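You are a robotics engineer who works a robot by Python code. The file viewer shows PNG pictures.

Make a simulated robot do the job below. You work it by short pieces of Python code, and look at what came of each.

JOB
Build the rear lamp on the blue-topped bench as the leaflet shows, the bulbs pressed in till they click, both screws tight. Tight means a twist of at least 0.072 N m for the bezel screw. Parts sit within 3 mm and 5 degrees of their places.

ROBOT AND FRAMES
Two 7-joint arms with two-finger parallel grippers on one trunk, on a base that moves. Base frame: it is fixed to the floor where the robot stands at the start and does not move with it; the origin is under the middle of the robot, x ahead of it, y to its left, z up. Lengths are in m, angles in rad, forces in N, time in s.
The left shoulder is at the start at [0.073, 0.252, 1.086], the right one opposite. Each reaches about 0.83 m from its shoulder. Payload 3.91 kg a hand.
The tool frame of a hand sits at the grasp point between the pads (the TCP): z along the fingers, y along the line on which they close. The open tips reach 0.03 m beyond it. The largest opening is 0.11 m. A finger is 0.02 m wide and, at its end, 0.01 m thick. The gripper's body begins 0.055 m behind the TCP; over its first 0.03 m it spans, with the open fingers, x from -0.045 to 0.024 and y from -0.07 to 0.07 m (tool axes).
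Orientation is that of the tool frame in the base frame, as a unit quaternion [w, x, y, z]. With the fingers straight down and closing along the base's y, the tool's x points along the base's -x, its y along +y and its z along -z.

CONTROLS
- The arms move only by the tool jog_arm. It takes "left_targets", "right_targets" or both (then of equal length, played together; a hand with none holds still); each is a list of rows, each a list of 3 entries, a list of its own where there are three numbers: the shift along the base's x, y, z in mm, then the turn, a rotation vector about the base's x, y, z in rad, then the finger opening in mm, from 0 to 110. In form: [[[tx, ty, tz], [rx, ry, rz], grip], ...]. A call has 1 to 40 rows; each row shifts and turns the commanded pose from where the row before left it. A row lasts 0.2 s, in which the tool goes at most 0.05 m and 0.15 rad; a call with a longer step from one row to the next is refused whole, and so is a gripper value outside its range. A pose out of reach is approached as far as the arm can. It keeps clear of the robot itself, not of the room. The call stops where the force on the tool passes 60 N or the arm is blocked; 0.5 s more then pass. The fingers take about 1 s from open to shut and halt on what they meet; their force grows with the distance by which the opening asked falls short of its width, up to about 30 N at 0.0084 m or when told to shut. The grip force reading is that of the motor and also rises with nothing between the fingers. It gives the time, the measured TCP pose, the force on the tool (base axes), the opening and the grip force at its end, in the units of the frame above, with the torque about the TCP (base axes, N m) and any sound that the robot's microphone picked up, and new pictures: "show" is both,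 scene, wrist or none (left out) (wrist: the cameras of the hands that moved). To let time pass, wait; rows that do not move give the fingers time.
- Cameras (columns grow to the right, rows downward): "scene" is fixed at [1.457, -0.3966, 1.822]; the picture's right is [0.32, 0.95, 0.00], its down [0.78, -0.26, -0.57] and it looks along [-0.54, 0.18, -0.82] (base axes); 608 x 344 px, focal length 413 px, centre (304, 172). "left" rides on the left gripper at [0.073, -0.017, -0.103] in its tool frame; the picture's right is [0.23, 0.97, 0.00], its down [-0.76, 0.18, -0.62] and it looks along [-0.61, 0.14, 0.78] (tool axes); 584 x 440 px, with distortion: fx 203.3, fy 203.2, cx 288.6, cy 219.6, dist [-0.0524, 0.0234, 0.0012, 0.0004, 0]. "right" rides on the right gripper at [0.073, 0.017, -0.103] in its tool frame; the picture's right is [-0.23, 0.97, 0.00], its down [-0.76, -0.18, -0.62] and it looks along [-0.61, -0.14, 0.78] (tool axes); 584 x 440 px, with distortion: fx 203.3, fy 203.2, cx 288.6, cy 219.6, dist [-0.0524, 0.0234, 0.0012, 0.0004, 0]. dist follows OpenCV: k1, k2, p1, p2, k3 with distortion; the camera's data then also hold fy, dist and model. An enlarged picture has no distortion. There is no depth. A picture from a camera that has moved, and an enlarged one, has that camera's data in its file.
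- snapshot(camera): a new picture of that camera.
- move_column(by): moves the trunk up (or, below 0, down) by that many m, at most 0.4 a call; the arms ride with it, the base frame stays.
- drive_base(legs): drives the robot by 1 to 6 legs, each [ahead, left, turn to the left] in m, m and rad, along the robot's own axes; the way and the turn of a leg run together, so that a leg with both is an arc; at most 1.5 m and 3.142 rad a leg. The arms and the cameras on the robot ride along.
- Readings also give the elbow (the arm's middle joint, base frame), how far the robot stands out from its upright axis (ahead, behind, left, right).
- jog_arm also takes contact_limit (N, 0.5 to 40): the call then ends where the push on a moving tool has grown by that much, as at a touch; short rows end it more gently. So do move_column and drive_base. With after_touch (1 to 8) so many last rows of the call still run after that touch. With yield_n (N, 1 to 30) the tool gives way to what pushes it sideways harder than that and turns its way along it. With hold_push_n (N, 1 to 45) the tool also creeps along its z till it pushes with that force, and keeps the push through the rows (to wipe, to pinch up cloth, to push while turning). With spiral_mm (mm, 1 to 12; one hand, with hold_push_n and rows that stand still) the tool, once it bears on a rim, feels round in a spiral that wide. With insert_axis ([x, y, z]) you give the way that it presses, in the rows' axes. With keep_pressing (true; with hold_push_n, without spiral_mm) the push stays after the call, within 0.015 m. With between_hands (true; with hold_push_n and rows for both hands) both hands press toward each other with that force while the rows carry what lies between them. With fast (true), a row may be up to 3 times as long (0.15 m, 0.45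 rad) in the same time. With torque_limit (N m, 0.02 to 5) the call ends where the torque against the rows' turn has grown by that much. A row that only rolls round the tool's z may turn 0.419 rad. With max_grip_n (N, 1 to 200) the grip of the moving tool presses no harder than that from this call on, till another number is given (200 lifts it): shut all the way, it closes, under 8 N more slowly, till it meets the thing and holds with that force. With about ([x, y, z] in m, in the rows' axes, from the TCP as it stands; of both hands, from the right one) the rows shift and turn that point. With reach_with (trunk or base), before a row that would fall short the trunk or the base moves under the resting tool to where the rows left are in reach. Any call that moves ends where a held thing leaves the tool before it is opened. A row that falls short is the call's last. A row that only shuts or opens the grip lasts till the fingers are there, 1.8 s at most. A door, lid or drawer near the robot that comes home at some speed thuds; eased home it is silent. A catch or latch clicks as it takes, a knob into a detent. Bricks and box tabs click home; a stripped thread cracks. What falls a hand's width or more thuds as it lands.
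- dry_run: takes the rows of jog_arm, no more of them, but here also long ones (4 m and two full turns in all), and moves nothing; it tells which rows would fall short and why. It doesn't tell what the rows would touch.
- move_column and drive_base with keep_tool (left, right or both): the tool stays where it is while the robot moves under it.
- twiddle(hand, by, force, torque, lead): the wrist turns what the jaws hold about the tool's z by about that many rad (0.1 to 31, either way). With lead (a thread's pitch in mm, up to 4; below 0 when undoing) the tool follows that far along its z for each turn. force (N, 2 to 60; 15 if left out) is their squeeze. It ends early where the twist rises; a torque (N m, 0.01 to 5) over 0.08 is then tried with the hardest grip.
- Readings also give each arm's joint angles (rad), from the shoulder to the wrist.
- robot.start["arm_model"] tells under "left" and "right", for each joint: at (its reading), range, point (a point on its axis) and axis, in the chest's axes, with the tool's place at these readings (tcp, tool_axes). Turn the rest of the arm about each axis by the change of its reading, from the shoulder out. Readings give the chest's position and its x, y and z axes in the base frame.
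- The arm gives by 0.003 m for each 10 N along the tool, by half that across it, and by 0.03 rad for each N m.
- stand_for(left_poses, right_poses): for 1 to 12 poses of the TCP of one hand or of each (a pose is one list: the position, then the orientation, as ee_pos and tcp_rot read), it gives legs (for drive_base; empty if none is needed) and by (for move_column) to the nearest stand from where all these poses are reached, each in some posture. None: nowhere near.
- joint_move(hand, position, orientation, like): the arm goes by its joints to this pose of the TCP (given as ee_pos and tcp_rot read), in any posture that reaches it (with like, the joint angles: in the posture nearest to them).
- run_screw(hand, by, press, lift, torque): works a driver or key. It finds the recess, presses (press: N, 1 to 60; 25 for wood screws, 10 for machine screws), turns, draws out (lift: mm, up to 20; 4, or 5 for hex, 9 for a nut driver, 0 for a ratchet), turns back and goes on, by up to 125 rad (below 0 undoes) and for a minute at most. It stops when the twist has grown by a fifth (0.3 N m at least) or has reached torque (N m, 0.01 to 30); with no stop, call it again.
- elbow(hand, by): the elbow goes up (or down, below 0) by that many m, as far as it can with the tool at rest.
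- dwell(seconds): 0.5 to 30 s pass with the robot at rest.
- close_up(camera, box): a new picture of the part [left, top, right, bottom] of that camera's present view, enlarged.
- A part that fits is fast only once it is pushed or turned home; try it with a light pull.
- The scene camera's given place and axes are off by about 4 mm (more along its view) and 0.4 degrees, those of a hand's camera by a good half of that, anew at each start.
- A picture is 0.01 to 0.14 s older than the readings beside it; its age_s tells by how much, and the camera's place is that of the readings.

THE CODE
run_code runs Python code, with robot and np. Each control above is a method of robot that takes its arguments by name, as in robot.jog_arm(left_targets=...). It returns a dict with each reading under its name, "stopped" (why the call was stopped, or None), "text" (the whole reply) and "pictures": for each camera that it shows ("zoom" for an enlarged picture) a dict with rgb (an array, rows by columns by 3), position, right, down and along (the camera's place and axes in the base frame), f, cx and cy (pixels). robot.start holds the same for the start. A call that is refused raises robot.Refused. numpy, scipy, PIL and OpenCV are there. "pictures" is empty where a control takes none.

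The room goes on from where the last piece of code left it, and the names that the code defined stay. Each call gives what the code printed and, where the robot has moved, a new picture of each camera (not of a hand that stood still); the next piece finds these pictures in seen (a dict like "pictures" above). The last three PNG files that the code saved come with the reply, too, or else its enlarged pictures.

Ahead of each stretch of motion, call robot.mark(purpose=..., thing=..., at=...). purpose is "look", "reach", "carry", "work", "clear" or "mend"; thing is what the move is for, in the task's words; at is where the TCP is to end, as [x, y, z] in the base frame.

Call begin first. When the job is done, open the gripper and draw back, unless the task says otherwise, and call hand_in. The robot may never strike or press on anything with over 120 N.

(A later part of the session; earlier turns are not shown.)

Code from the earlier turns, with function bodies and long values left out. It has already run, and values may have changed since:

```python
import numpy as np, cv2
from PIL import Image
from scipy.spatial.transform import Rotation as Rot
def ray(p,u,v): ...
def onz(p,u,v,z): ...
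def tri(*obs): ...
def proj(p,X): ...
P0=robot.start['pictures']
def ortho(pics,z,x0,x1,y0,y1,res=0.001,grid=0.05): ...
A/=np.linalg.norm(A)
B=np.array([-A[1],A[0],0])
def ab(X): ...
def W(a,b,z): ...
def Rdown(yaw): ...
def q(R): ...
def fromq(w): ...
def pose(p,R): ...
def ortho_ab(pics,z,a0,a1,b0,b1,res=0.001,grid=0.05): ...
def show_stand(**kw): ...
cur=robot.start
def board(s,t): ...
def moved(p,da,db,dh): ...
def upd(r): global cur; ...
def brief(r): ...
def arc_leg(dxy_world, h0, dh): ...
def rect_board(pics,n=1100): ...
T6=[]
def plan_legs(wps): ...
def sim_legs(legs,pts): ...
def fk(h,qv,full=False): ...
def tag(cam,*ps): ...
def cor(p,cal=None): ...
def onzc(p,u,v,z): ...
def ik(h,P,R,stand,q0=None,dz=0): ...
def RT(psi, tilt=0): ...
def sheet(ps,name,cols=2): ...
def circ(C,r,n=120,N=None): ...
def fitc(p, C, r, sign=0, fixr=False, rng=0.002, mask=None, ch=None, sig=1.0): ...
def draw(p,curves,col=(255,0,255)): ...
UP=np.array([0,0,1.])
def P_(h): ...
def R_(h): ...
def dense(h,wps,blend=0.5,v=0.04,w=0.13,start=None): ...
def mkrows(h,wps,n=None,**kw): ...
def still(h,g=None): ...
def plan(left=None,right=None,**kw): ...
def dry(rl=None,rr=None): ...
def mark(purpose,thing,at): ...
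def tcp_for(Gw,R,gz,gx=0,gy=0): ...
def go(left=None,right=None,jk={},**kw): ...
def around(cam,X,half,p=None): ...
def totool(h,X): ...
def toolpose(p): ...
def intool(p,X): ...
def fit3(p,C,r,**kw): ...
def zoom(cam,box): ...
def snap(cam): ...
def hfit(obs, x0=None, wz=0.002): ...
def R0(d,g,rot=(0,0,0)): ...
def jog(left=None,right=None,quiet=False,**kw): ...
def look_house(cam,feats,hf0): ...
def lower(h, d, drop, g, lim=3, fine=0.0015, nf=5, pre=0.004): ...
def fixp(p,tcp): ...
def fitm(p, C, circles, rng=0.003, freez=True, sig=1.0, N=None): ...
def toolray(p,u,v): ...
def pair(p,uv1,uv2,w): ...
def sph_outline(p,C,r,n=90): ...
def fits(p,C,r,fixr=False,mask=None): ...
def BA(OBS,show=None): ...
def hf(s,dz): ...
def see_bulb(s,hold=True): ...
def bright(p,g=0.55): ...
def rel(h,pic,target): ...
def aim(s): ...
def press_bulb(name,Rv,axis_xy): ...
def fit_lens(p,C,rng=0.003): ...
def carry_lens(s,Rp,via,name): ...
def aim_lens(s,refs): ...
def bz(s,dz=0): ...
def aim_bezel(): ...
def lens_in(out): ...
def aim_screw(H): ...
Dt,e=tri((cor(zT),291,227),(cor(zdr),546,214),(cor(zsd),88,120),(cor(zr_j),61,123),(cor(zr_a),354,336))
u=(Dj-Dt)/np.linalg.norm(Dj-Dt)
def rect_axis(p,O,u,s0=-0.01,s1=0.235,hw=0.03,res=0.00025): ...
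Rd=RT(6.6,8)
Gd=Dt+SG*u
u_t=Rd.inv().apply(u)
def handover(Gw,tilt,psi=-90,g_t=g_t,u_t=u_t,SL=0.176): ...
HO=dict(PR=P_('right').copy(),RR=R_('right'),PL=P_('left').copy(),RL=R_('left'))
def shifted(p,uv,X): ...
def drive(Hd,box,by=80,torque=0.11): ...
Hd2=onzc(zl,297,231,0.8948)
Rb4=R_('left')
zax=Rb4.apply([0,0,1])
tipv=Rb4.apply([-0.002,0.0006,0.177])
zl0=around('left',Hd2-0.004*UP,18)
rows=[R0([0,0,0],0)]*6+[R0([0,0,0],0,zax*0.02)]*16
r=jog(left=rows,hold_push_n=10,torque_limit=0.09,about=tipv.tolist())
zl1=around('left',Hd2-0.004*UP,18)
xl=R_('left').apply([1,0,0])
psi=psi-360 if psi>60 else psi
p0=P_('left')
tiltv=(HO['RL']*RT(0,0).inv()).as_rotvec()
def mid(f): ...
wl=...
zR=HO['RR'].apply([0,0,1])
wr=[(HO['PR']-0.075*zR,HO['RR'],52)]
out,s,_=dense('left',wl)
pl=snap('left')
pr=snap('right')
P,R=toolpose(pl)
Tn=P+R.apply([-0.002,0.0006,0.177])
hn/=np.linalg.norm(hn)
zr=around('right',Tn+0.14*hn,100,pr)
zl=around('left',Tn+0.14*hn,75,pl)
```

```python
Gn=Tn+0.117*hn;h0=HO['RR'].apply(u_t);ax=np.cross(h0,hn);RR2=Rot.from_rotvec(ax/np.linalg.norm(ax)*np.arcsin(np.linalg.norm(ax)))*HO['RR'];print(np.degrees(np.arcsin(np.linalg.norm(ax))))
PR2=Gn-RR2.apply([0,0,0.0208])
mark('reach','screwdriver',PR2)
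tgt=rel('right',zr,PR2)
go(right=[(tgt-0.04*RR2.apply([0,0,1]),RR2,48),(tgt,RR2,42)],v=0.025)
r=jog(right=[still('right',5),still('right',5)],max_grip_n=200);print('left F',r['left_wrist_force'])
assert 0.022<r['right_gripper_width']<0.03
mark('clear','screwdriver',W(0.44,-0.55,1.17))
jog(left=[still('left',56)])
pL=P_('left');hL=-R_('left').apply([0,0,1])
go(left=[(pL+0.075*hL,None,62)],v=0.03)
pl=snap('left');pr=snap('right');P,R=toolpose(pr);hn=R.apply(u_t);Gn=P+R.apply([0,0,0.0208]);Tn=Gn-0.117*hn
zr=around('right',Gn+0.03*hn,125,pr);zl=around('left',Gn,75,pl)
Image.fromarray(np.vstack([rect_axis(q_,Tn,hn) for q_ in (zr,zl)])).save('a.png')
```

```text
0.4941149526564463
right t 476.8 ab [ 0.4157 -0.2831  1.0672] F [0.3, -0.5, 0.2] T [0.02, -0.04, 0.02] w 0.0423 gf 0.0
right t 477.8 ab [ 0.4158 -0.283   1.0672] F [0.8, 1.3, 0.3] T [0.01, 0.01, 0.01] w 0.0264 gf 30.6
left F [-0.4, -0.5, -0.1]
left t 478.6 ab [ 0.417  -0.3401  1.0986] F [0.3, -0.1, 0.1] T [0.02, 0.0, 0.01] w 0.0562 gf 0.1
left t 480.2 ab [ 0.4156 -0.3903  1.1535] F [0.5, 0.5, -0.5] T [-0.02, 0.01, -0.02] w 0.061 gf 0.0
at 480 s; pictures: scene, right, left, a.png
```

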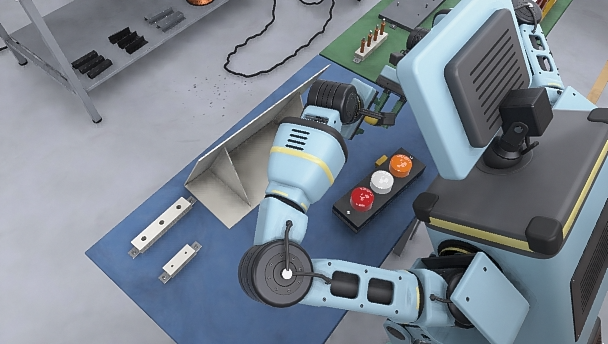

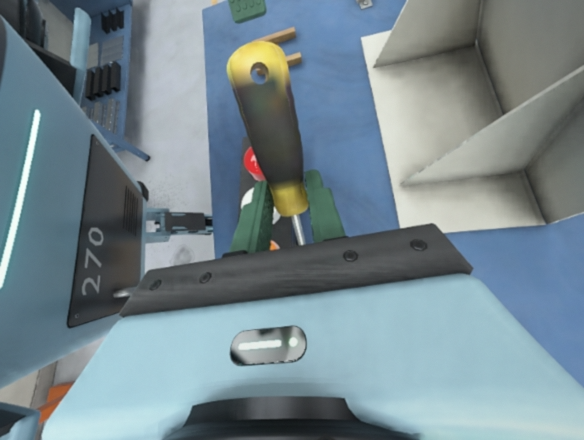

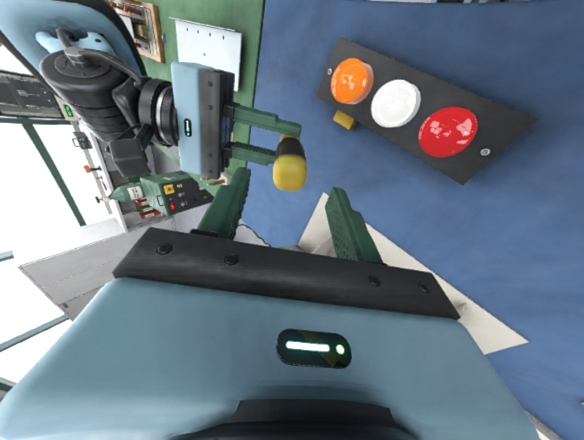

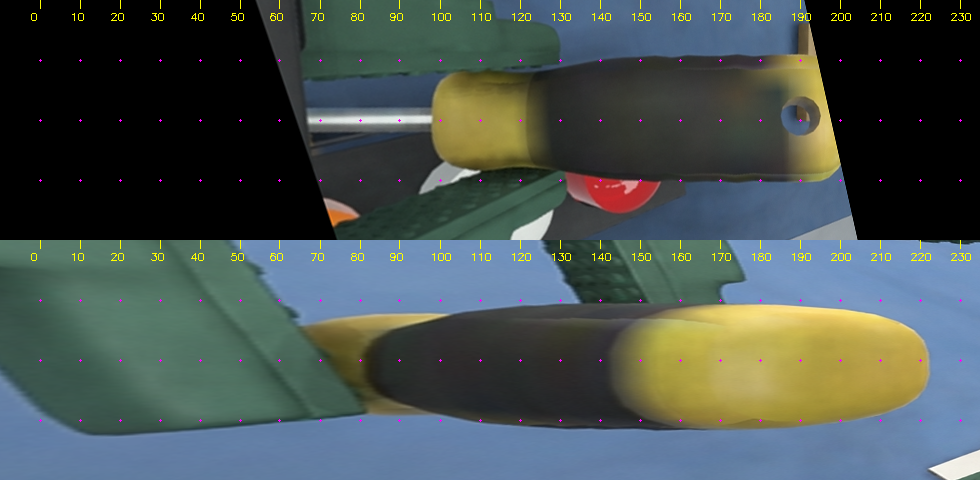

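```python
Pd=tcp_for(Gd,Rd,0.0215)
mark('carry','screwdriver',Pd)
go(right=[(W(0.425,-0.17,1.045),RT(-45,28)),(Pd+0.10*UP,Rd),(Pd+0.012*UP,Rd)])
r=lower('right',np.zeros(3),0.012,5,lim=3,nf=6)
zr=around('right',Dt+0.15*u,125)
Image.fromarray(rect_axis(zr,Dt,u)).save('a.png')
```

```text
right t 484.2 ab [ 0.4386 -0.0895  0.892 ] F [0.3, 0.2, -0.1] T [-0.02, -0.01, -0.03] w 0.0264 gf 29.8
right t 485.6 ab [ 0.4399 -0.0881  0.8836] F [0.4, -0.4, 0.5] T [0.01, -0.02, 0.01] w 0.0264 gf 30.2
   >> ["stopped in row 5 (right hand): the force on the tool changed by as much as was asked; the commanded pose now lies on the row's line, as far along as the tool got"]
at 486 s; pictures: scene, right, a.png
```

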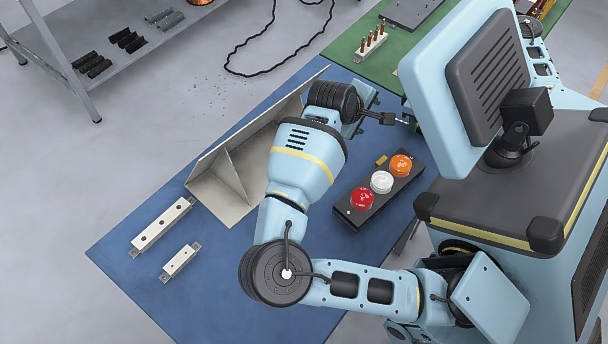

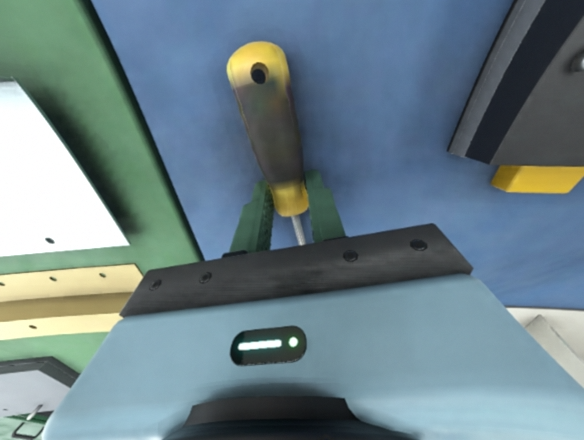

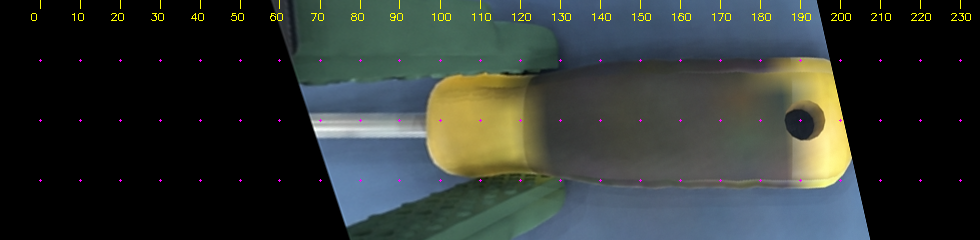

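```python
Pe=W(0.44,-0.07,1.07)
mark('clear','screwdriver',Pe)
jog(right=[still('right',44)],quiet=True)
go(right=[(P_('right')+0.05*UP,None,56),(Pe,None,80)])
pr=snap('right');pl=snap('left')
zr=around('right',Dt+0.11*u,100,pr);zl=around('left',hf(0,0.02),125,pl);zs=zoom('scene',[320,140,440,240]);zr2=around('right',hf(0.05,0.02),100,pr)
Image.fromarray(rect_axis(zr,Dt,u)).save('a.png');sheet([zl,zs,zr2,zr],'b.png')
s_now=snap('scene')
z0=T6
ims=[]
for box in ([295,120,397,178],[170,170,272,228]):
    zn=zoom('scene',box);old=np.zeros_like(zn['rgb']);H_,W_=old.shape[:2]
    uu,vv=np.meshgrid(np.arange(W_),np.arange(H_));x=(uu-zn['cx'])/zn['f'];y=(vv-zn['cy'])/zn['f']
    for t in [P0['scene']]+T6:
        U=(x*t['f']+t['cx']).astype(np.float32);V=(y*t['f']+t['cy']).astype(np.float32);h_,w_=t['rgb'].shape[:2];m=(U>=0)&(U<w_-1)&(V>=0)&(V<h_-1)
        old[m]=cv2.remap(np.ascontiguousarray(t['rgb']),U,V,cv2.INTER_LINEAR)[m]
    ims.append(np.hstack([old,zn['rgb']]))
Image.fromarray(np.vstack(ims)).save('c.png')
```

```text
right t 488.4 ab [ 0.4398 -0.0704  1.071 ] F [0.6, -0.2, 0.3] T [-0.03, 0.03, 0.01] w 0.0806 gf 0.0
at 488 s; pictures: scene, right, a.png, b.png, c.png
```

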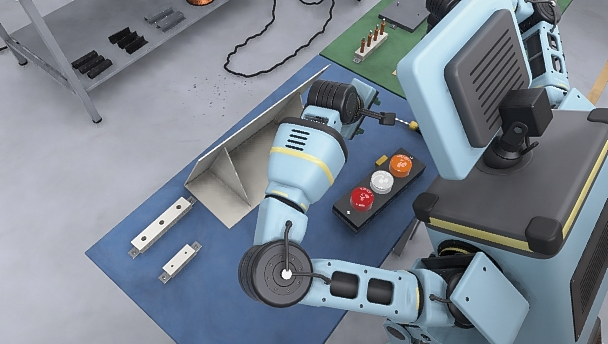

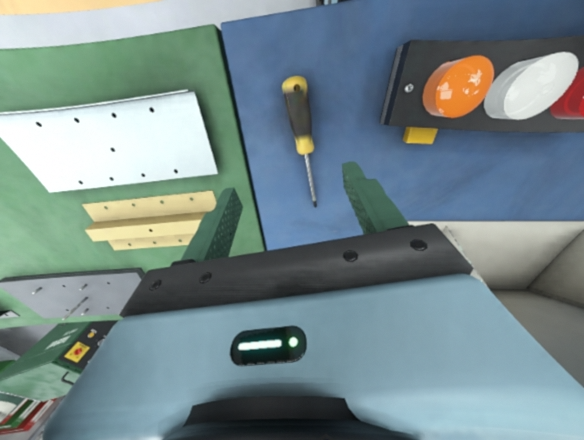

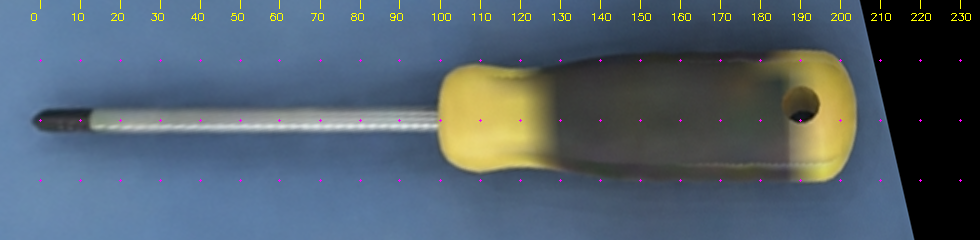

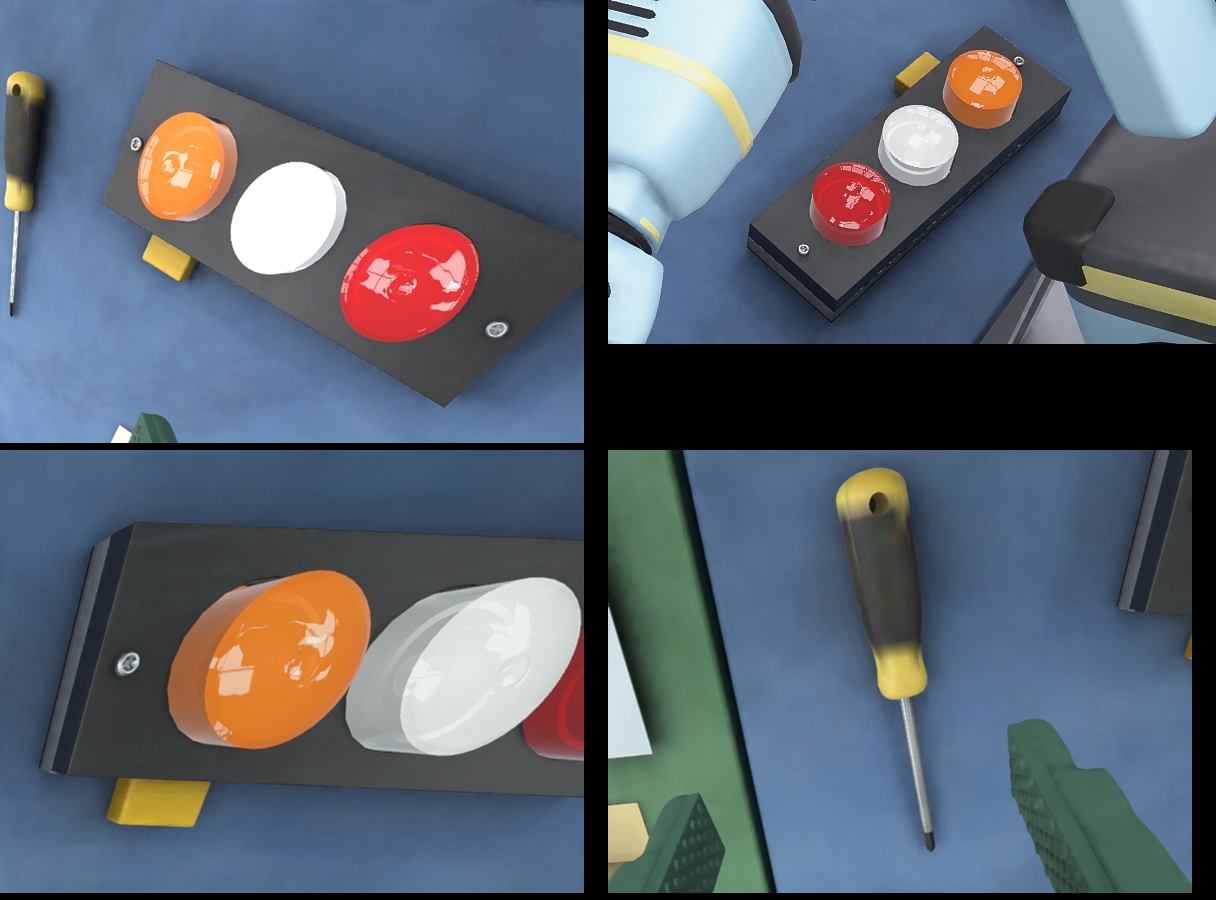

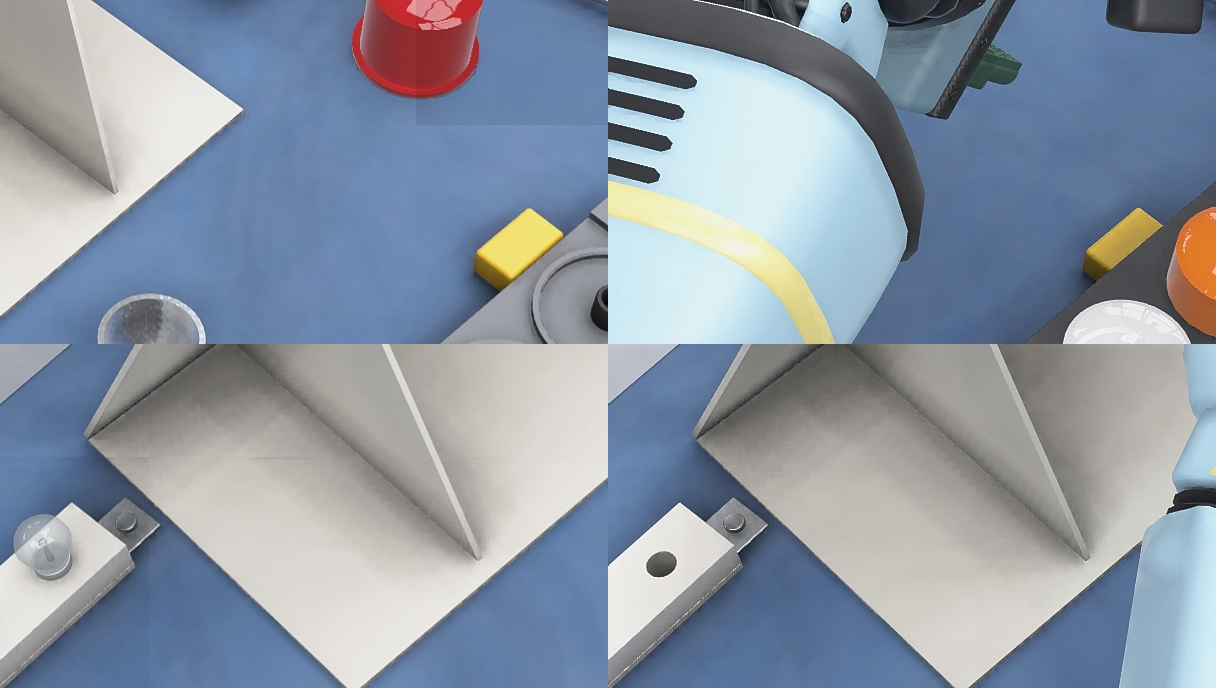

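Request:
hand_in()

```text
Handed in.
```

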